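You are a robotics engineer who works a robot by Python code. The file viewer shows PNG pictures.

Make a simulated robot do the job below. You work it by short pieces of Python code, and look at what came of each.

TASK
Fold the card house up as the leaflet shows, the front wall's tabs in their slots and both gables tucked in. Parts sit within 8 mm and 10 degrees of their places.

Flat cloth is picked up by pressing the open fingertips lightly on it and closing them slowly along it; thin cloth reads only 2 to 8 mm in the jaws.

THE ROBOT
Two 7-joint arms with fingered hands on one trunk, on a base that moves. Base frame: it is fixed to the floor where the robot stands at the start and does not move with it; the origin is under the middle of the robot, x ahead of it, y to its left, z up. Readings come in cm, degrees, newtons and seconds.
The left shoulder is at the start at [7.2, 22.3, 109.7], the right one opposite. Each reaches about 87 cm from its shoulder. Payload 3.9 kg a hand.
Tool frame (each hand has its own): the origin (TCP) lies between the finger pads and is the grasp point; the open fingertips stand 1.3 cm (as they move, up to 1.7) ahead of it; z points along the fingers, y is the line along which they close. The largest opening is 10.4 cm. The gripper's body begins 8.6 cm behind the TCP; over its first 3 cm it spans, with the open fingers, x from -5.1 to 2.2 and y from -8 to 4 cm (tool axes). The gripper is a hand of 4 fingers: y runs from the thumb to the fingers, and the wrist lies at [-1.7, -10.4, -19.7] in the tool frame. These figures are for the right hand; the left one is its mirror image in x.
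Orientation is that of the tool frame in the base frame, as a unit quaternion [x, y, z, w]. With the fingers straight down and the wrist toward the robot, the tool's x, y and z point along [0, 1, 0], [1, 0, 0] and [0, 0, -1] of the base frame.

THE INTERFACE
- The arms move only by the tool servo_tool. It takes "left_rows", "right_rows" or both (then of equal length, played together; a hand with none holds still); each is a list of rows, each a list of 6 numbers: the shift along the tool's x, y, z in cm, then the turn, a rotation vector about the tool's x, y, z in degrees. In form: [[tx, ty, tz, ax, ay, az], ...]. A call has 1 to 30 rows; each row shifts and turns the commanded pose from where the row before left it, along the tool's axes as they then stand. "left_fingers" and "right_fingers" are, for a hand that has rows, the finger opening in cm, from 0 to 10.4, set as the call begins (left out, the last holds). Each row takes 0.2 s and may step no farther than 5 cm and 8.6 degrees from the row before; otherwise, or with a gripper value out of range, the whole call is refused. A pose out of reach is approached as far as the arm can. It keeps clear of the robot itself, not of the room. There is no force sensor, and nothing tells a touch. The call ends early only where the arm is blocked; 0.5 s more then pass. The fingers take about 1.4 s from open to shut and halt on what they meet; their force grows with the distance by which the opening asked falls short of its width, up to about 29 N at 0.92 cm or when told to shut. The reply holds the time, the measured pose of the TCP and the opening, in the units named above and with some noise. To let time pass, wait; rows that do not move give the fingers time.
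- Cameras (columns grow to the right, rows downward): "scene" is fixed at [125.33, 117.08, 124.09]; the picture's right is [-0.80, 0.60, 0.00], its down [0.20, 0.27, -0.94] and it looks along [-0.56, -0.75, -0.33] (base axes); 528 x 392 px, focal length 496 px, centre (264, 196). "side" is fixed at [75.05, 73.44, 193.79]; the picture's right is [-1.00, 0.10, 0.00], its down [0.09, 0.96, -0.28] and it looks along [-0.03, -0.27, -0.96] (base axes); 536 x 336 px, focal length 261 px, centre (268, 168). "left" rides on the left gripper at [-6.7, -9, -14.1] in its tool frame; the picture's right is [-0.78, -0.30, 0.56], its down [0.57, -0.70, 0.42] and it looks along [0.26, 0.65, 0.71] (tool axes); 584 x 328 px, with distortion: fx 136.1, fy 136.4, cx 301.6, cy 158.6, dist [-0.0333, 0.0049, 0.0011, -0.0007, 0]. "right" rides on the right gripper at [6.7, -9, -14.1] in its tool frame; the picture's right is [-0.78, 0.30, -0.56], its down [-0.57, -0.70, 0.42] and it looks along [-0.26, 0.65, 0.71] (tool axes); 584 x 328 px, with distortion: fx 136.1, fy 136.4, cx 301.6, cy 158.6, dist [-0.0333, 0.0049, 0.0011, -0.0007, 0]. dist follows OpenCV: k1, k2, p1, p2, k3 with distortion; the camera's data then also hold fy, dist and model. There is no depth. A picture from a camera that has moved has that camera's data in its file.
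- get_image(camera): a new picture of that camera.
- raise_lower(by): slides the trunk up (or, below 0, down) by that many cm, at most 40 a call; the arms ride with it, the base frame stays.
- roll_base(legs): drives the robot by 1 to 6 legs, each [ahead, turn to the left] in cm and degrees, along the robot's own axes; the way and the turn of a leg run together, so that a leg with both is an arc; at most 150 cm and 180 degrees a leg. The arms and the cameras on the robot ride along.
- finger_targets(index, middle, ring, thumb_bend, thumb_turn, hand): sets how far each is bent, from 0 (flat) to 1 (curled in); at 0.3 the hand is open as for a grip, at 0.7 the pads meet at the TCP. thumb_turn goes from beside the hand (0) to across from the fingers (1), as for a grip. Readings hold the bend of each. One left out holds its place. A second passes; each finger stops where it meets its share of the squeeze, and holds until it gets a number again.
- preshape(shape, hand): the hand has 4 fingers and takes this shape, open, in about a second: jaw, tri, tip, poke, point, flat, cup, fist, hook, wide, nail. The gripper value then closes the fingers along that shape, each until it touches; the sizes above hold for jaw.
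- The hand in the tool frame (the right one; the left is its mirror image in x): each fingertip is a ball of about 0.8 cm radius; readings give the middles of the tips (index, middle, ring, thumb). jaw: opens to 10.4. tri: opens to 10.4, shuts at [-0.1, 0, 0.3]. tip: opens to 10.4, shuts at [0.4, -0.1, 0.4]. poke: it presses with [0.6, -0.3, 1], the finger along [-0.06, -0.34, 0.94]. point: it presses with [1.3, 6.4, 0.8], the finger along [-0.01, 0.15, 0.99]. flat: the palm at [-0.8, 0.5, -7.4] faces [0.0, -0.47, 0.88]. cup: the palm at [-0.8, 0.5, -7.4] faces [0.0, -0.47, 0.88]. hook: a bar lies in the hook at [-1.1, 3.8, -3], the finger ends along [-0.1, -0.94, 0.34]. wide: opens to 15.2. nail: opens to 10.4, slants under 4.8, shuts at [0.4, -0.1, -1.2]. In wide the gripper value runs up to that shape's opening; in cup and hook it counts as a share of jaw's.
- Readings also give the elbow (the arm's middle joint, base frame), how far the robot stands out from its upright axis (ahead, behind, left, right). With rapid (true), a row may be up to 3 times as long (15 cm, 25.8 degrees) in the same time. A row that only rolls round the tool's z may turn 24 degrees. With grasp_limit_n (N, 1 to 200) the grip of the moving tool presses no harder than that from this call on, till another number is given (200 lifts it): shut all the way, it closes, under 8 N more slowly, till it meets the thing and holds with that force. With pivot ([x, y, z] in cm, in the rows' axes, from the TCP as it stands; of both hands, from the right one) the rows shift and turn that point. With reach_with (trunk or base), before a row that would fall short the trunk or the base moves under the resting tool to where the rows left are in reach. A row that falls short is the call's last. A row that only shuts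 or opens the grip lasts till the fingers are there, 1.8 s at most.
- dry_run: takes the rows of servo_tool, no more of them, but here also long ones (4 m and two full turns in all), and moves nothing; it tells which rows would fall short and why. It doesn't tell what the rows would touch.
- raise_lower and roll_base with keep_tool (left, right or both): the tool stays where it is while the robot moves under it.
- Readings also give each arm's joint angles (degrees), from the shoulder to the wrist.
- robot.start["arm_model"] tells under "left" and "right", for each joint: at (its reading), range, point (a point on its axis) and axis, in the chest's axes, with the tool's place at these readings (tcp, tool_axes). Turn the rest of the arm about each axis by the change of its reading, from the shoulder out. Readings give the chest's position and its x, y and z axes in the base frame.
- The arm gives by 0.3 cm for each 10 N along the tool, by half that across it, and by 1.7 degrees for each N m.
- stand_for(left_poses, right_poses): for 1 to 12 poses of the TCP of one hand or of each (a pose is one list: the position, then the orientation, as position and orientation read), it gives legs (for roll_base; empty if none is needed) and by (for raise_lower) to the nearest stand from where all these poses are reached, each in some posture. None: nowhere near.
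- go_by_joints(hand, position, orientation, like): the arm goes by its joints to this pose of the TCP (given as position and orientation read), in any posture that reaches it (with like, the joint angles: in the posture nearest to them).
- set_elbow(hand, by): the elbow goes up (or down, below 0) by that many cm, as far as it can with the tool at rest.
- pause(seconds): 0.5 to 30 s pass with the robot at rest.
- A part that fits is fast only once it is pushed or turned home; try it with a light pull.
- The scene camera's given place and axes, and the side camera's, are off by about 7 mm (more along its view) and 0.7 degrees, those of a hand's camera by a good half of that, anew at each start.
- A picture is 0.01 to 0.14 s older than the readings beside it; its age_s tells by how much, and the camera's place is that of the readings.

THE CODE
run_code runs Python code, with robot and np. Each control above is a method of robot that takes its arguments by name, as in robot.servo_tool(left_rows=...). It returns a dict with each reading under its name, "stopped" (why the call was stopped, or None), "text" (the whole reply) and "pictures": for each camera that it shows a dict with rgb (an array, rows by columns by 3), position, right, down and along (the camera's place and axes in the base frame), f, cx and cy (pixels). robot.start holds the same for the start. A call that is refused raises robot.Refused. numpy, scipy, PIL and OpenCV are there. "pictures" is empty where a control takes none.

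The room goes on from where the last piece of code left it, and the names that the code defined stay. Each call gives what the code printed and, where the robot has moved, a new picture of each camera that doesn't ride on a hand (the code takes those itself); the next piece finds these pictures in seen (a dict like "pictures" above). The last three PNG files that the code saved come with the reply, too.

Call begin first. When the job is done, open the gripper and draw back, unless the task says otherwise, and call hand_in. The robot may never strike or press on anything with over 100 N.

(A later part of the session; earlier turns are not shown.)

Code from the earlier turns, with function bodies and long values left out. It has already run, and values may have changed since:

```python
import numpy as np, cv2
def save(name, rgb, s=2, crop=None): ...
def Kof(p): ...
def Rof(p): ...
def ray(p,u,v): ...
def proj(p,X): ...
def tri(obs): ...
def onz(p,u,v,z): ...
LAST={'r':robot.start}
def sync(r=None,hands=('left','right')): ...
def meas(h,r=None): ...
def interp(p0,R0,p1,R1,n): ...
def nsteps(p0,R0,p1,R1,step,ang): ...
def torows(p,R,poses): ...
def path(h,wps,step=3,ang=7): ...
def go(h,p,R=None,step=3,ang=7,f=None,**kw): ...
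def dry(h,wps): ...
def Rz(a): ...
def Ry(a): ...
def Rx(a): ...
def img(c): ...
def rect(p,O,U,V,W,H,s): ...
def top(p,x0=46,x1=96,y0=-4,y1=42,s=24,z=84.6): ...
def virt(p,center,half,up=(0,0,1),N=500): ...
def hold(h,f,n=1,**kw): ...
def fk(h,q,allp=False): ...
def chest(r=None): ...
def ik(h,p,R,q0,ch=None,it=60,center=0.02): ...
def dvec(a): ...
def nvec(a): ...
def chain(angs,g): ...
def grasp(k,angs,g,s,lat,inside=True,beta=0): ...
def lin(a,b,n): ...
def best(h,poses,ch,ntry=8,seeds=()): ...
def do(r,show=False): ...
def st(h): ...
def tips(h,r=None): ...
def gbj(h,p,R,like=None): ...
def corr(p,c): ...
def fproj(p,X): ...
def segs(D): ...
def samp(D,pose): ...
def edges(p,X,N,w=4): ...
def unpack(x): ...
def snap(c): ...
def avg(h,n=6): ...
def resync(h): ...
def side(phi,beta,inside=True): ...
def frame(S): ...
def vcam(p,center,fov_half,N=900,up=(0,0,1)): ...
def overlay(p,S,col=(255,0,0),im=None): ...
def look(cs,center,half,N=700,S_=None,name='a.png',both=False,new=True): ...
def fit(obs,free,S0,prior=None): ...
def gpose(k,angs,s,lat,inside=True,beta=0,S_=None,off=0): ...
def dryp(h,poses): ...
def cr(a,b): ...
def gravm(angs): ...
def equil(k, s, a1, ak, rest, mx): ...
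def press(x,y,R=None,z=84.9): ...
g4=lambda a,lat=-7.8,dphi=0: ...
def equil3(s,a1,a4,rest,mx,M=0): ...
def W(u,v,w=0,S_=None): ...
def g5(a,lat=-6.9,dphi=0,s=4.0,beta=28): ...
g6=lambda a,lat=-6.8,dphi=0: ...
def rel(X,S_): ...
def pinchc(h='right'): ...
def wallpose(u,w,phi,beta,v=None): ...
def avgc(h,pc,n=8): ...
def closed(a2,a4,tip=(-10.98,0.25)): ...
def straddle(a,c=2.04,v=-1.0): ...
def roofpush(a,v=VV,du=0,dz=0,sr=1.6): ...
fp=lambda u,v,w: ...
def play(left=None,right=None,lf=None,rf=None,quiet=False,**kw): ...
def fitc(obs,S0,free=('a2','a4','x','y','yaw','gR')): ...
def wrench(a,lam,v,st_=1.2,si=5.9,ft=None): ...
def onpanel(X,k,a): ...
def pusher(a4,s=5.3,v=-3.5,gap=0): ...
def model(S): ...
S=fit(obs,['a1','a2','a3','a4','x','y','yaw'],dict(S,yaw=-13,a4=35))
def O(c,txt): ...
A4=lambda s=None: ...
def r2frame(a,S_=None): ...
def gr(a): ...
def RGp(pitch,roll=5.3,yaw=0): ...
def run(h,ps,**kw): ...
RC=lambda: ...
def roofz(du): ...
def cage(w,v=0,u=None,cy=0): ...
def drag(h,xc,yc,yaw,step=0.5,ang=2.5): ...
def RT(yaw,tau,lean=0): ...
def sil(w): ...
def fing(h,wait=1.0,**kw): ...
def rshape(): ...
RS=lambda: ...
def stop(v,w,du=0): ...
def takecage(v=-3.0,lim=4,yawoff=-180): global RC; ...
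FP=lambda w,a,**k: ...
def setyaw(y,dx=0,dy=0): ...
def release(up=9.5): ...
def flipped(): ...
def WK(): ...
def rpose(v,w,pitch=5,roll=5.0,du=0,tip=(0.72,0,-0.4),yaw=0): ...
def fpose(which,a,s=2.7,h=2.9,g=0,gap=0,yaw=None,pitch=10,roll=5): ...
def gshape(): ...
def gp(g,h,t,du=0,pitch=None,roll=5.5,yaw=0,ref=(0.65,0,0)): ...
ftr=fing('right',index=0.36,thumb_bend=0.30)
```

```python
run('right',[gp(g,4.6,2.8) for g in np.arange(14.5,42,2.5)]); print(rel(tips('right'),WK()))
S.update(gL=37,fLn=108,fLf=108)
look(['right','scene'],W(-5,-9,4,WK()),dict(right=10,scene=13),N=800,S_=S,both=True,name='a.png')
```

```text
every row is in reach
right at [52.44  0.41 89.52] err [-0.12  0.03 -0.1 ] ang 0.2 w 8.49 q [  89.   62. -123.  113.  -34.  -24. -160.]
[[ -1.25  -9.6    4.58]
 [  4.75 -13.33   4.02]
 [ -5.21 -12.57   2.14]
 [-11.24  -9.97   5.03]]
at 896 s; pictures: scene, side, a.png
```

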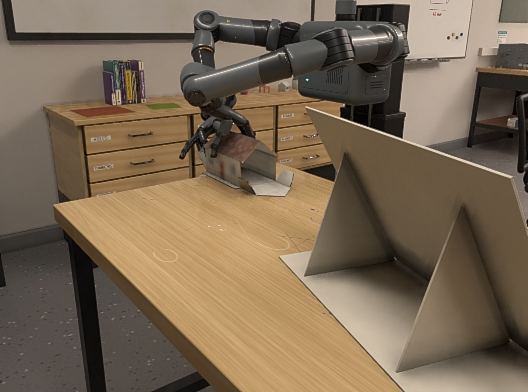

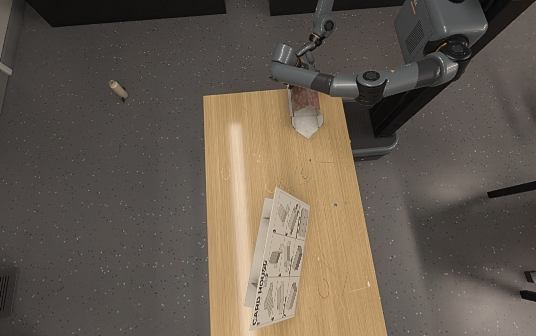

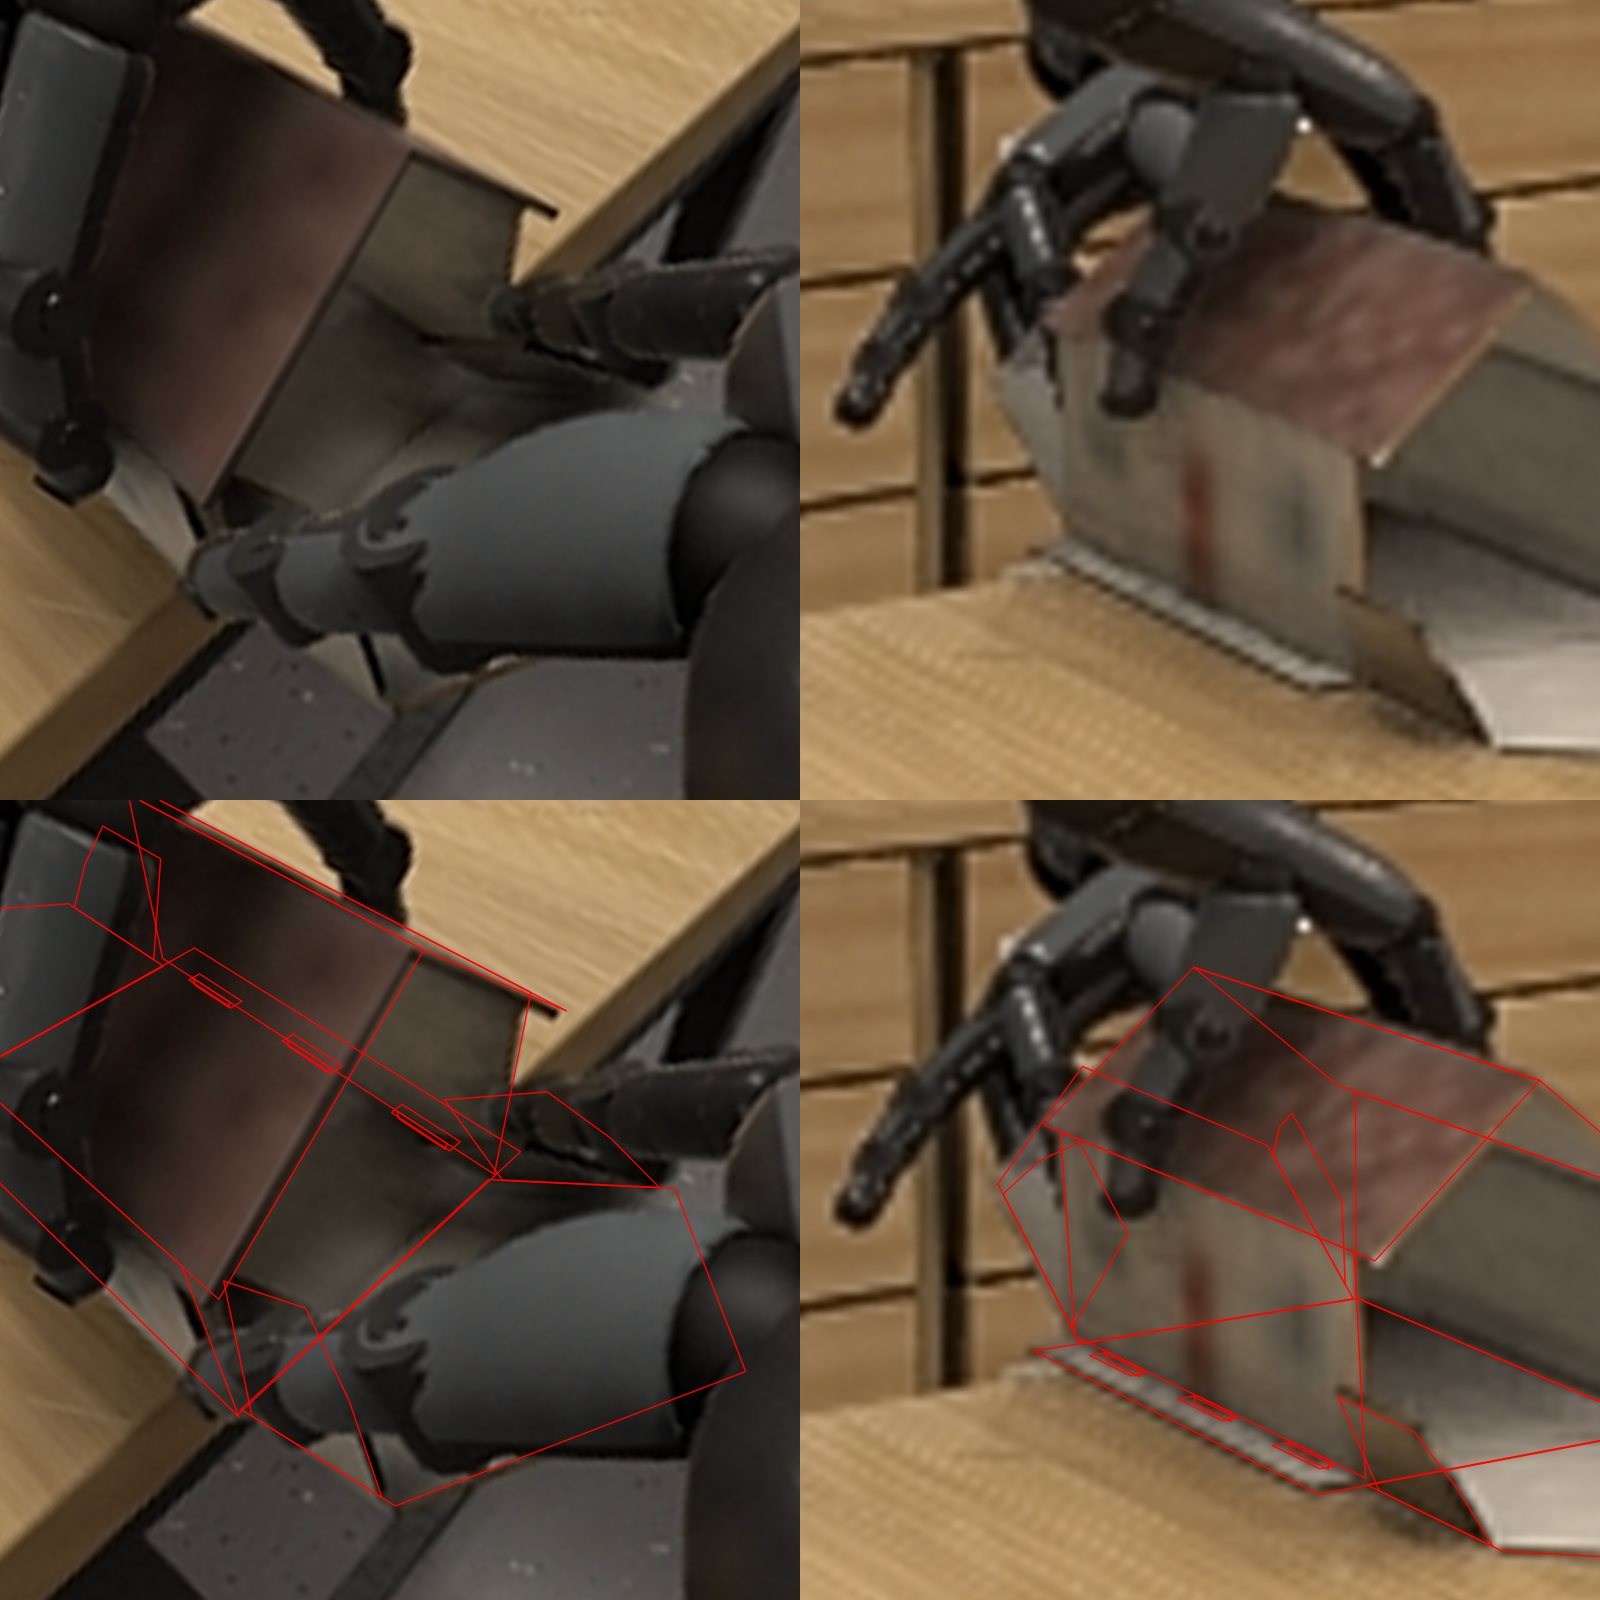

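```python
print(LAST['r']['right_bend'],LAST['r']['right_fingertips'])
r=do(robot.finger_targets(index=0.15,thumb_bend=0.1,hand='right')); print(r['text'])
r=do(robot.pause(seconds=1.5)); print(r['right_bend'],r['right_fingertips'])
S.update(gL=37,fLn=92,fLf=90)
look(['right','left'],W(-5,-9,4,WK()),dict(right=10,left=10),N=800,S_=S,both=True,name='a.png')
```

```text
[0.39, 0.0, 0.7, 0.35, 0.96] [[1.12, 4.23, 0.71], [-1.08, 10.47, -1.82], [-3.01, 0.65, -0.03], [0.27, -5.72, 0.15]]
t: 897.6
left_position: [52.4, 8.03, 91.36]
left_orientation: [-0.707, 0.707, 0.005, -0.004]
left_grip_width: 11.06
left_shape: wide
left_bend: [0.27, 0.3, 0.28, 0.09, 0.97]
left_fingertips: [[-1.32, 6.2, 0.11], [1.15, 5.97, 0.34], [3.55, 6.2, -0.05], [0.02, -6.64, -0.31]]
left_joint angles: [85.0, 34.1, -94.2, 54.8, -55.4, 103.8, 34.3]
left_elbow: [37.79, 27.69, 118.31]
right_position: [52.47, 0.4, 89.52]
right_orientation: [0.675, 0.601, 0.292, -0.312]
right_grip_width: 13.31
right_shape: fingers
right_bend: [0.2, 0.0, 0.7, 0.0, 0.96]
right_fingertips: [[1.43, 7.19, -0.47], [-1.08, 10.47, -1.82], [-3.0, 0.78, 0.07], [0.09, -7.49, -0.59]]
right_joint angles: [88.9, 61.6, -123.3, 112.8, -34.1, -23.6, -160.2]
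right_elbow: [31.57, -40.28, 122.82]
trunk travel left (down, up): [-62.5, 31.5]
robot x, y, heading: [-0.06, -0.13, 0.0]
stands out: [71.0, 23.5, 35.6, 48.0]
chest position: [0.03, -0.06, 117.56]
chest axes: [[1.0, 0.0, 0.0006], [0.0, 1.0, 0.0004], [-0.0006, -0.0004, 1.0]]
[0.21, 0.0, 0.7, 0.0, 0.96] [[1.33, 6.88, -0.25], [-1.08, 10.47, -1.82], [-3.1, 0.81, -0.08], [0.09, -7.49, -0.59]]
at 899 s; pictures: scene, side, a.png
```

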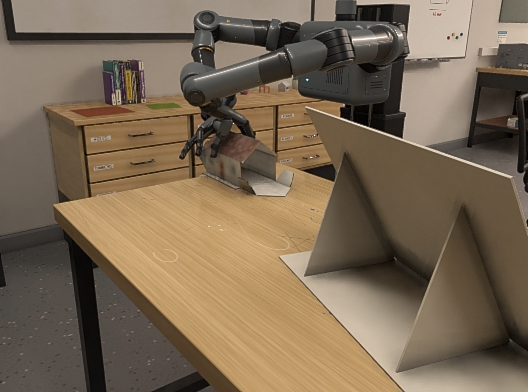

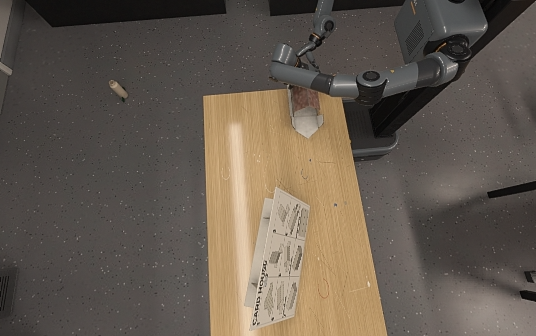

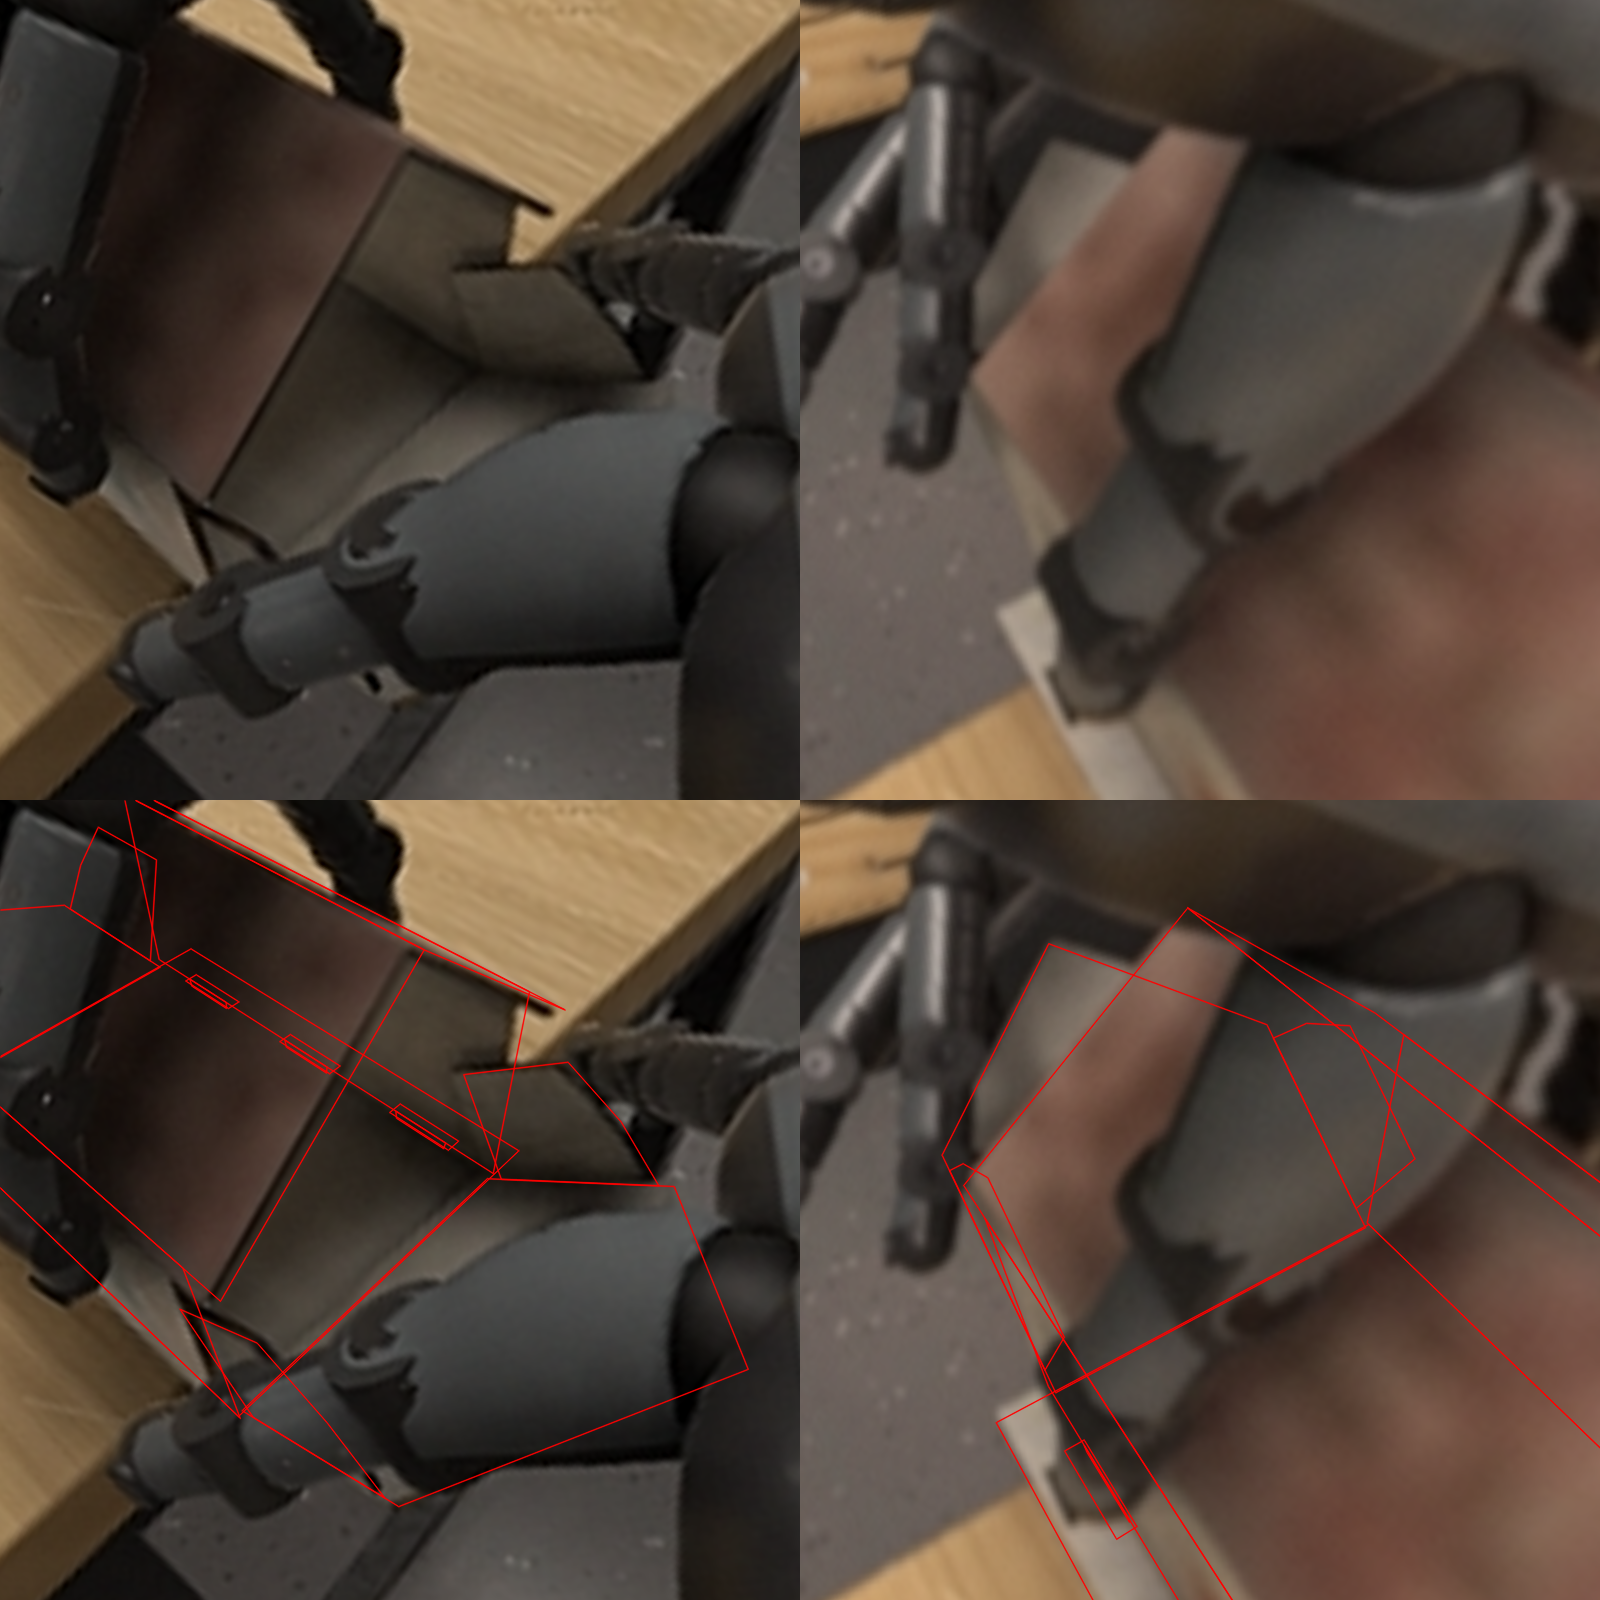

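```python
do(robot.finger_targets(index=0.03,hand='right'))
run('right',[gp(g,4.9,2.7,du=-0.3) for g in np.arange(39,-2,-3)])
run('right',path('right',[gp(0,5,2.3,du=-1),gp(0,14,2.3,du=-1)],step=1))
run('right',path('right',[gp(0,14,2.3,du=7)],step=2))
S.update(gL=5,fLn=90,fLf=73)
look(['right','left'],W(-5,-9,4,WK()),dict(right=10,left=10),N=800,S_=S,both=True,name='a.png')
```

```text
every row is in reach
right at [52.09 -2.32 87.03] err [-0.1   0.01 -0.05] ang 0.5 w 15.12 q [  55.   60.  -96.   90. -111.  -38.  -82.]
every row is in reach
right at [ 51.19 -11.32  86.65] err [-0.1   0.09 -0.03] ang 0.4 w 15.21 q [  56.   69. -100.   90. -120.  -46.  -71.]
every row is in reach
right at [ 59.18 -11.56  86.52] err [-0.11  0.03 -0.16] ang 0.5 w 15.27 q [  60.   60.  -99.   73. -125.  -47.  -58.]
at 907 s; pictures: scene, side, a.png
```

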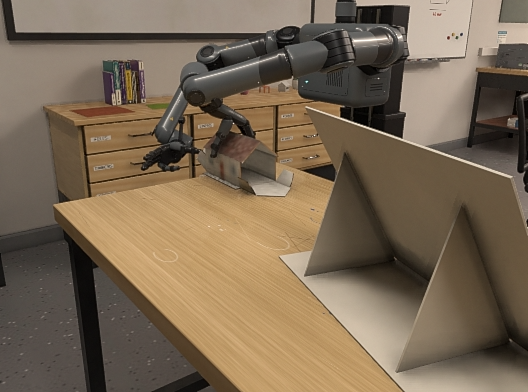

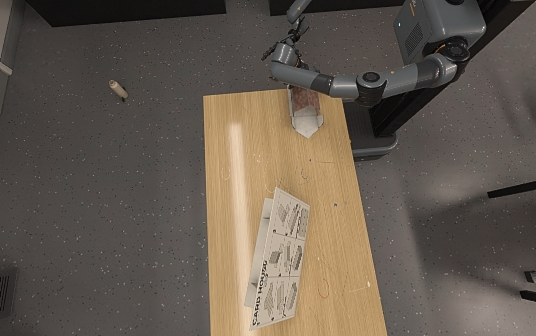

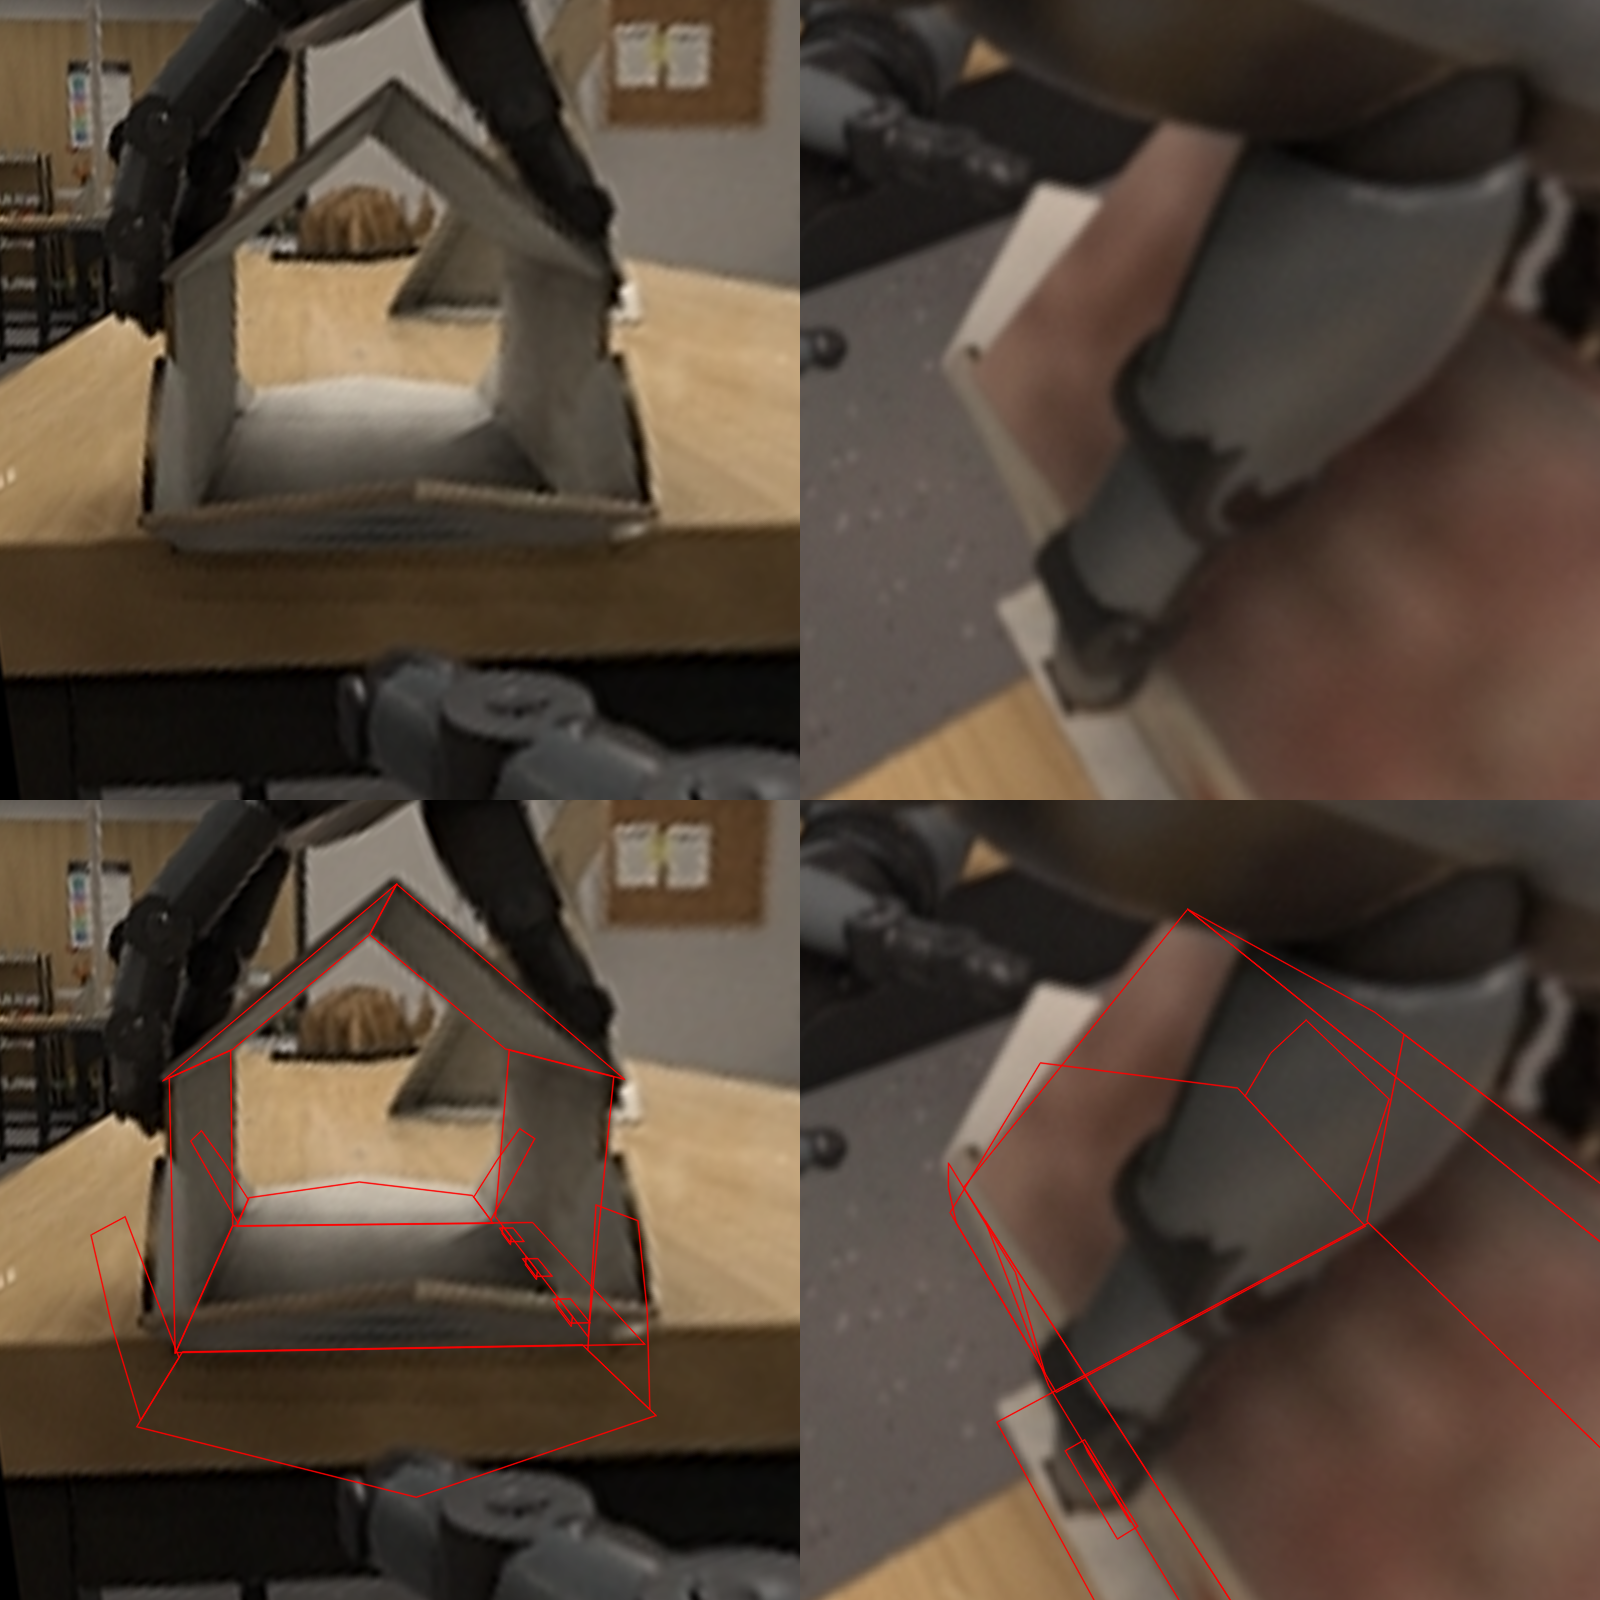

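```python
ftr=np.array(LAST['r']['right_fingertips']); print(ftr)
def tp(i,g,h,t,pitch,du=0,roll=5.5,yaw=0): return gp(g,h,t,du=du,pitch=pitch,roll=roll,yaw=yaw,ref=ftr[i])
run('right',path('right',[tp(2,28,14,3,-25,du=2),tp(2,28,9.6,2.5,-30),tp(2,28,9.6,1.0,-30)],step=1.5)+[tp(2,g,9.6,0.95,-10-g*0.7) for g in np.arange(25,-6,-3)])
run('right',path('right',[tp(2,5,9.6,1,-10),tp(2,15,9.8,1.5,-10),tp(2,15,14,1.5,-10),gp(0,14,3,du=7)],step=1.2))
S.update(gL=12,fLn=90,fLf=75)
look(['right','left'],W(-5,-9,4,WK()),dict(right=10,left=10),N=800,S_=S,both=True,name='a.png')
```

```text
[[ 1.52  9.42 -2.03]
 [-1.08 10.47 -1.82]
 [-2.99  0.76  0.03]
 [ 0.08 -7.43 -0.55]]
every row is in reach
right at [51.89 -6.62 88.15] err [-0.1   0.14 -0.02] ang 0.3 w 15.31 q [  45.   69.  -79.   98. -129.  -26.  -72.]
every row is in reach
right at [ 59.17 -11.55  87.32] err [-0.12  0.04 -0.06] ang 0.3 w 15.27 q [  51.   62.  -84.   76. -138.  -40.  -52.]
at 916 s; pictures: scene, side, a.png
```

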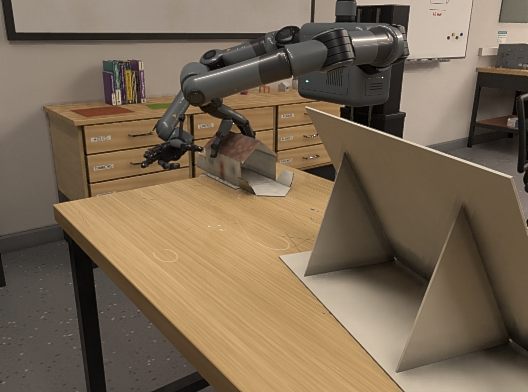

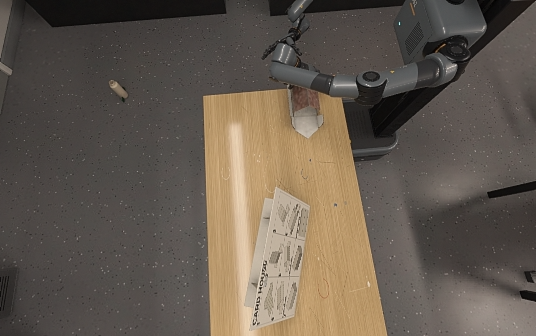

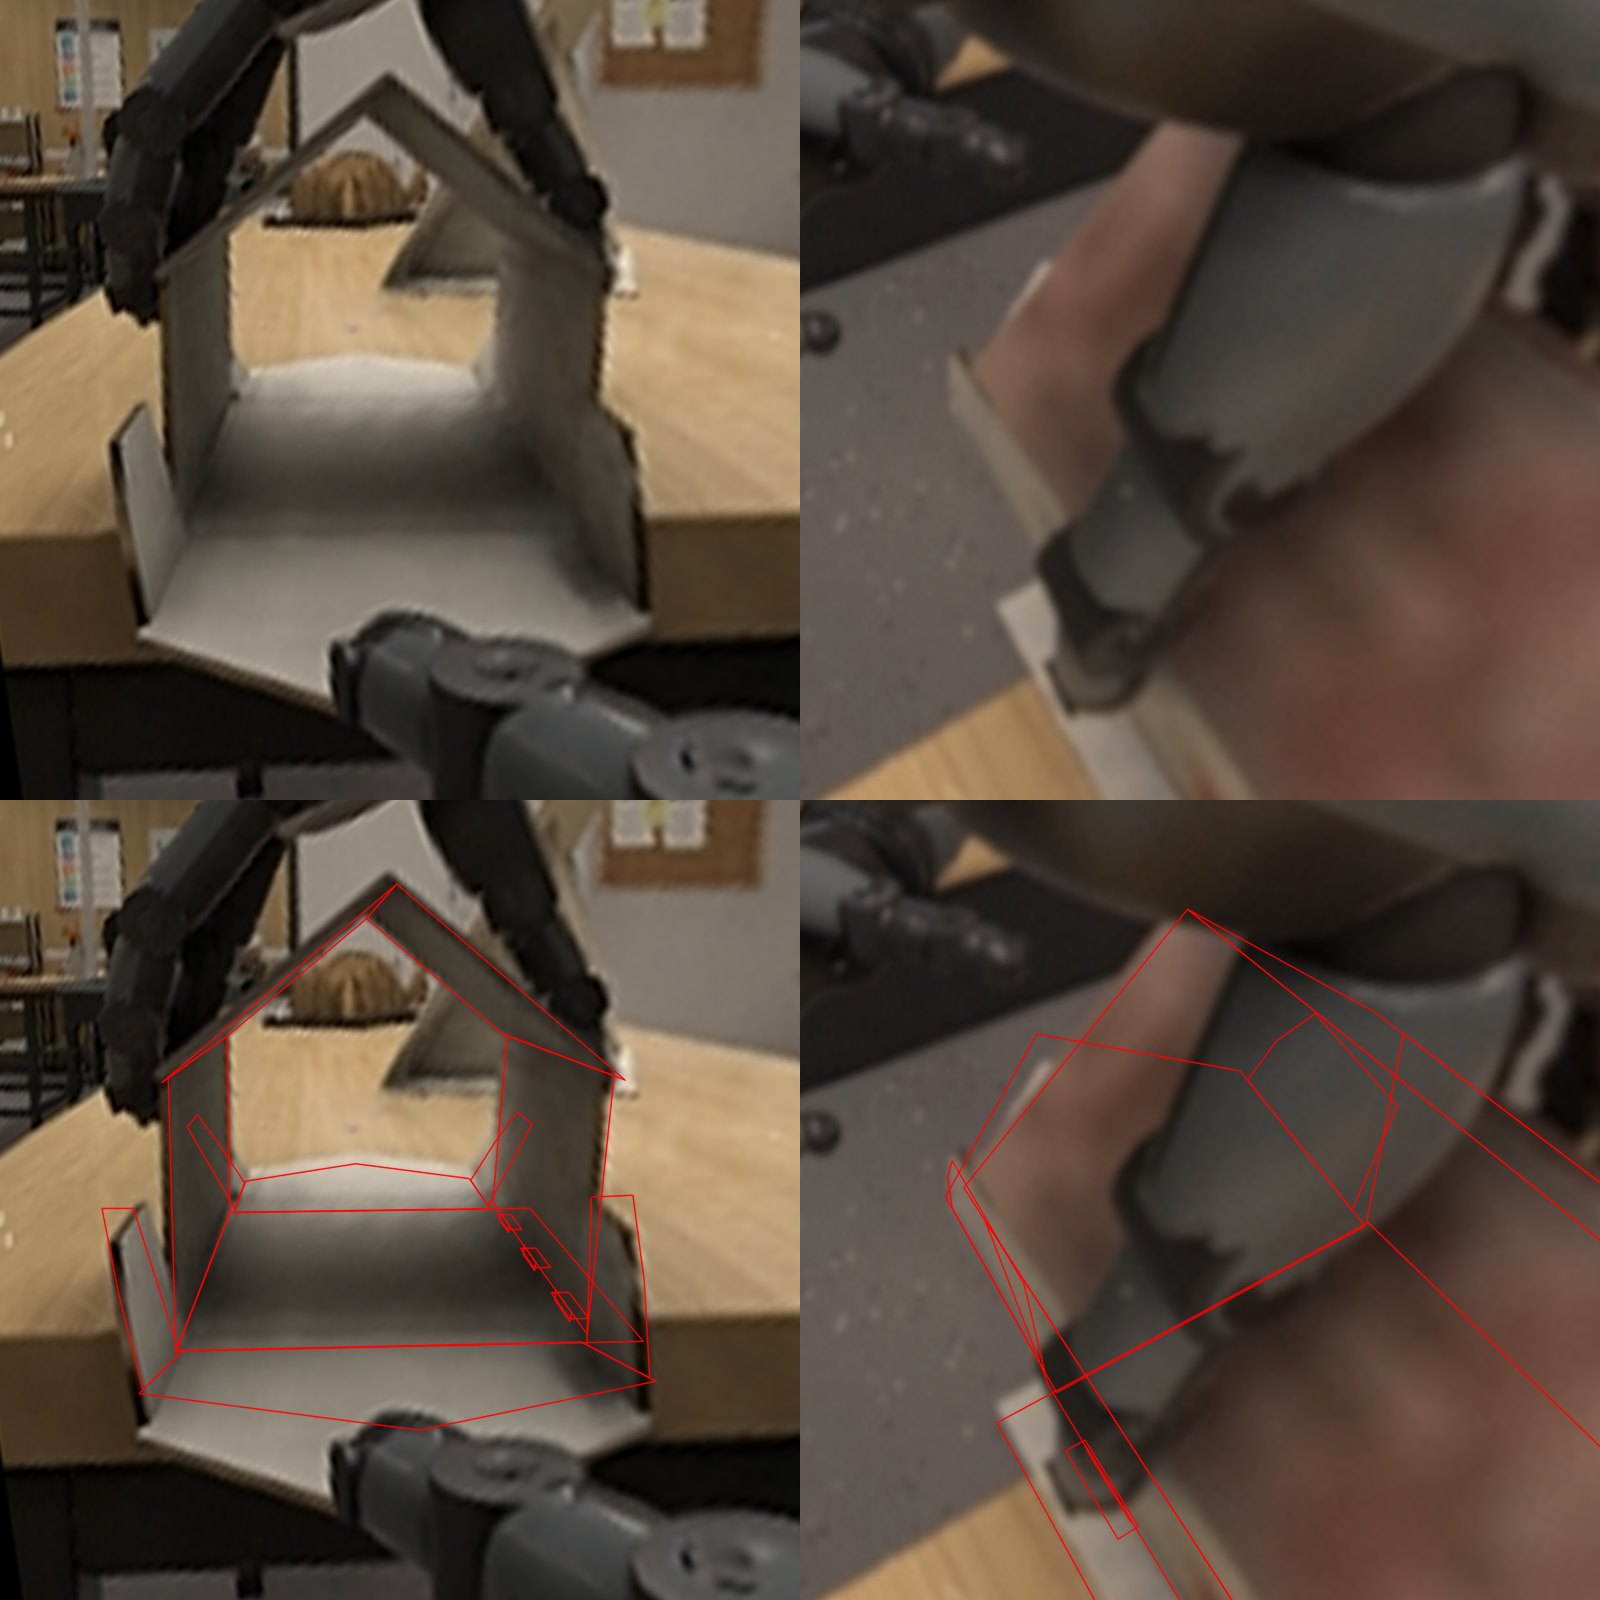

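```python
do(robot.finger_targets(index=0.2,middle=0.0,ring=0.0,thumb_bend=0.0,hand='right')); r=do(robot.pause(seconds=3)); ftr=np.array(r['right_fingertips']); print(ftr)
IP=lambda w,a,gap=0,h=3.8,s=2.7,**k:fpose(w,a,s=s,h=h,g=2,gap=-1.84-gap,**dict(dict(yaw=0,pitch=-25),**k))
def up(p,d): return p[0]+[0,0,d],p[1]
run('right',path('right',[up(IP('f',90,0.8,h=11),3),up(IP('f',90,0.8),2.5),IP('f',90,0.6)],step=1.5))
run('right',path('right',[IP('f',a_) for a_ in (85,70,55,40,25)],step=0.3))
print(rel(tips('right'),WK()))
S.update(gL=0,fLn=30,fLf=80)
look(['right','left'],W(-4,-10,3,WK()),dict(right=10,left=10),N=800,S_=S,both=True,name='a.png')
```

```text
[[ 1.36  7.13 -0.38]
 [-1.08 10.47 -1.82]
 [-3.9   9.68 -2.45]
 [-0.04 -7.89 -0.87]]
every row is in reach
right at [49.07 -1.06 87.03] err [ 0.01 -0.03 -0.01] ang 0.5 w 13.61 q [  28.   63.  -55.  110. -132.    8.  -89.]
every row is in reach
right at [52.61 -1.11 86.44] err [-0.03  0.02  0.13] ang 0.6 w 14.09 q [  40.   62.  -65.  102. -128.    3.  -88.]
[[  2.46 -12.48   2.38]
 [  4.97 -14.62   0.43]
 [  3.95 -16.33  -1.81]
 [-13.23 -12.63   2.31]]
at 927 s; pictures: scene, side, a.png
```

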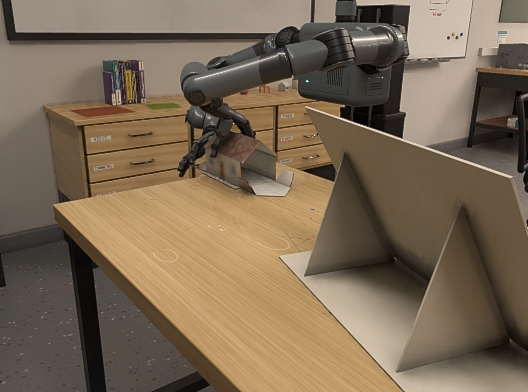

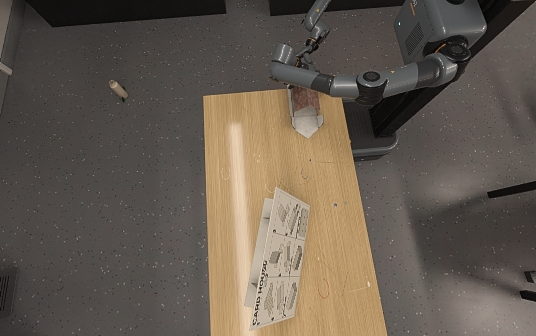

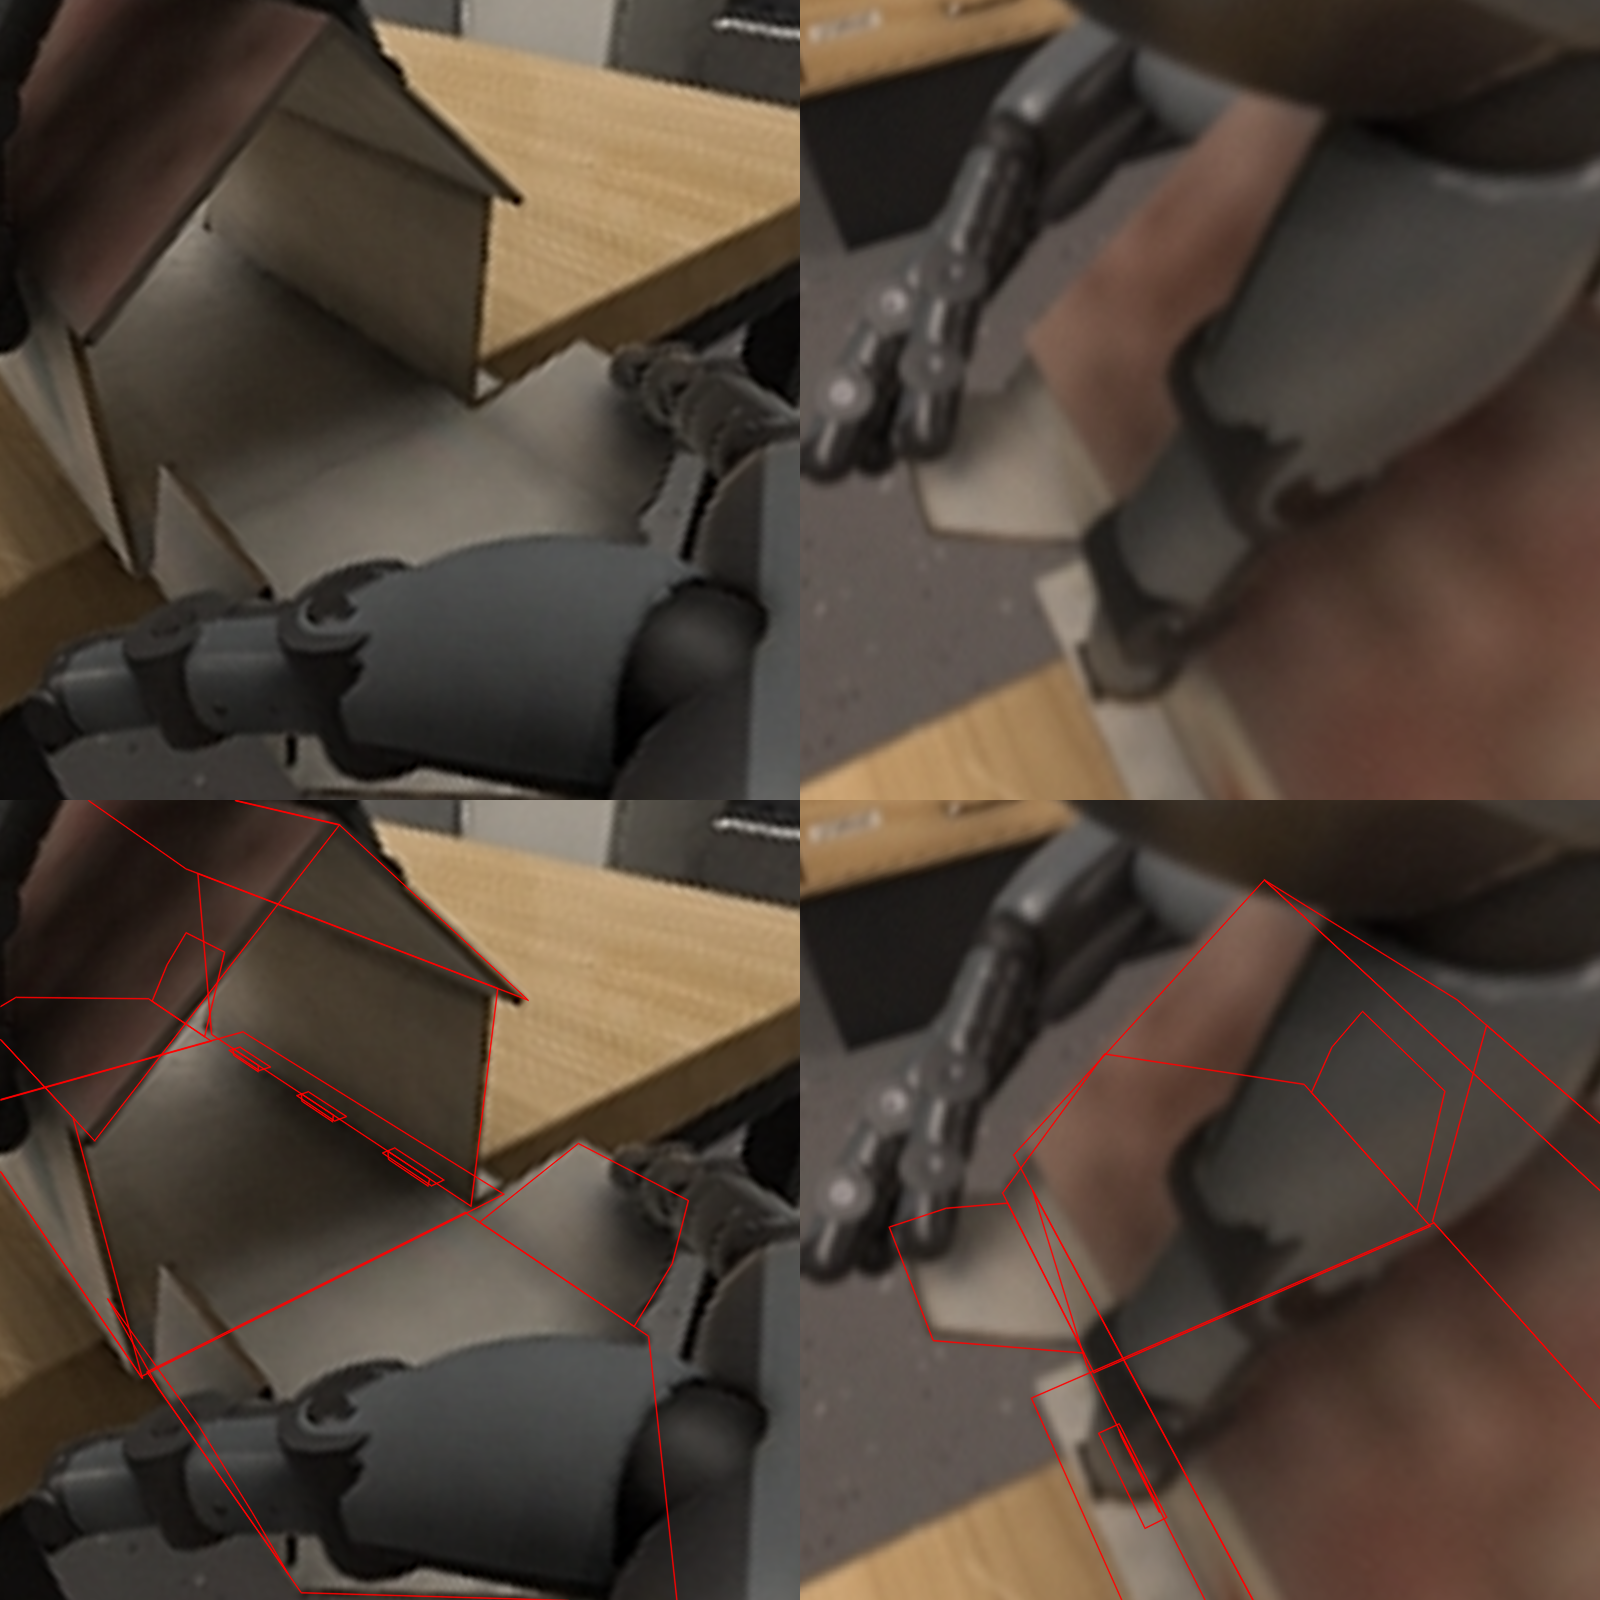

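```python
run('right',path('right',[IP('f',45),IP('f',70,0.3),up(IP('f',80,0.5),3.2)],step=0.6))
do(robot.finger_targets(index=0.05,hand='right')); r=do(robot.pause(seconds=1)); ftr=np.array(r['right_fingertips'])
run('right',path('right',[up(IP('n',80,0.7),3.2),IP('n',80,0.6)],step=1.0))
run('right',path('right',[IP('n',a_) for a_ in (70,55,42,32)],step=0.3))
print(rel(tips('right'),WK()))
S.update(gL=0,fLn=60,fLf=32)
look(['right','left'],W(-6,-10,3,WK()),dict(right=10,left=10),N=700,S_=S,both=False,name='b.png')
run('right',path('right',[IP('n',50),IP('n',70,0.3),up(IP('n',80,0.5),3.2)],step=0.6))
run('right',path('right',[up(gp(0,14,3,du=5,pitch=-10),3),gp(0,14,3,du=7)],step=2))
S.update(gL=1,fLn=60,fLf=62)
look(['right','left'],W(-5,-9,4,WK()),dict(right=10,left=10),N=800,S_=S,both=True,name='a.png')
```

```text
every row is in reach
right at [49.57 -1.02 90.4 ] err [-0.08  0.01 -0.04] ang 0.5 w 14.05 q [  31.   66.  -53.  114. -129.   12.  -88.]
every row is in reach
right at [56.06 -0.69 87.13] err [-0.22  0.01  0.  ] ang 0.5 w 15.43 q [  52.   61.  -76.   96. -119.   -1.  -90.]
every row is in reach
right at [53.35 -0.62 86.36] err [-0.1   0.04 -0.06] ang 0.4 w 15.36 q [  41.   61.  -66.  100. -122.    3.  -94.]
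[[  4.54 -12.95   2.84]
 [  5.7  -14.12   0.33]
 [  4.67 -15.84  -1.9 ]
 [-12.29 -12.09   2.33]]
every row is in reach
right at [55.98 -0.73 90.2 ] err [-0.2  -0.03 -0.11] ang 0.5 w 15.38 q [  54.   64.  -75.  100. -117.    2.  -90.]
every row is in reach
right at [ 59.23 -11.63  87.43] err [-0.06 -0.04  0.05] ang 0.7 w 15.38 q [  59.   60.  -97.   74. -126.  -46.  -58.]
at 942 s; pictures: scene, side, b.png, a.png
```

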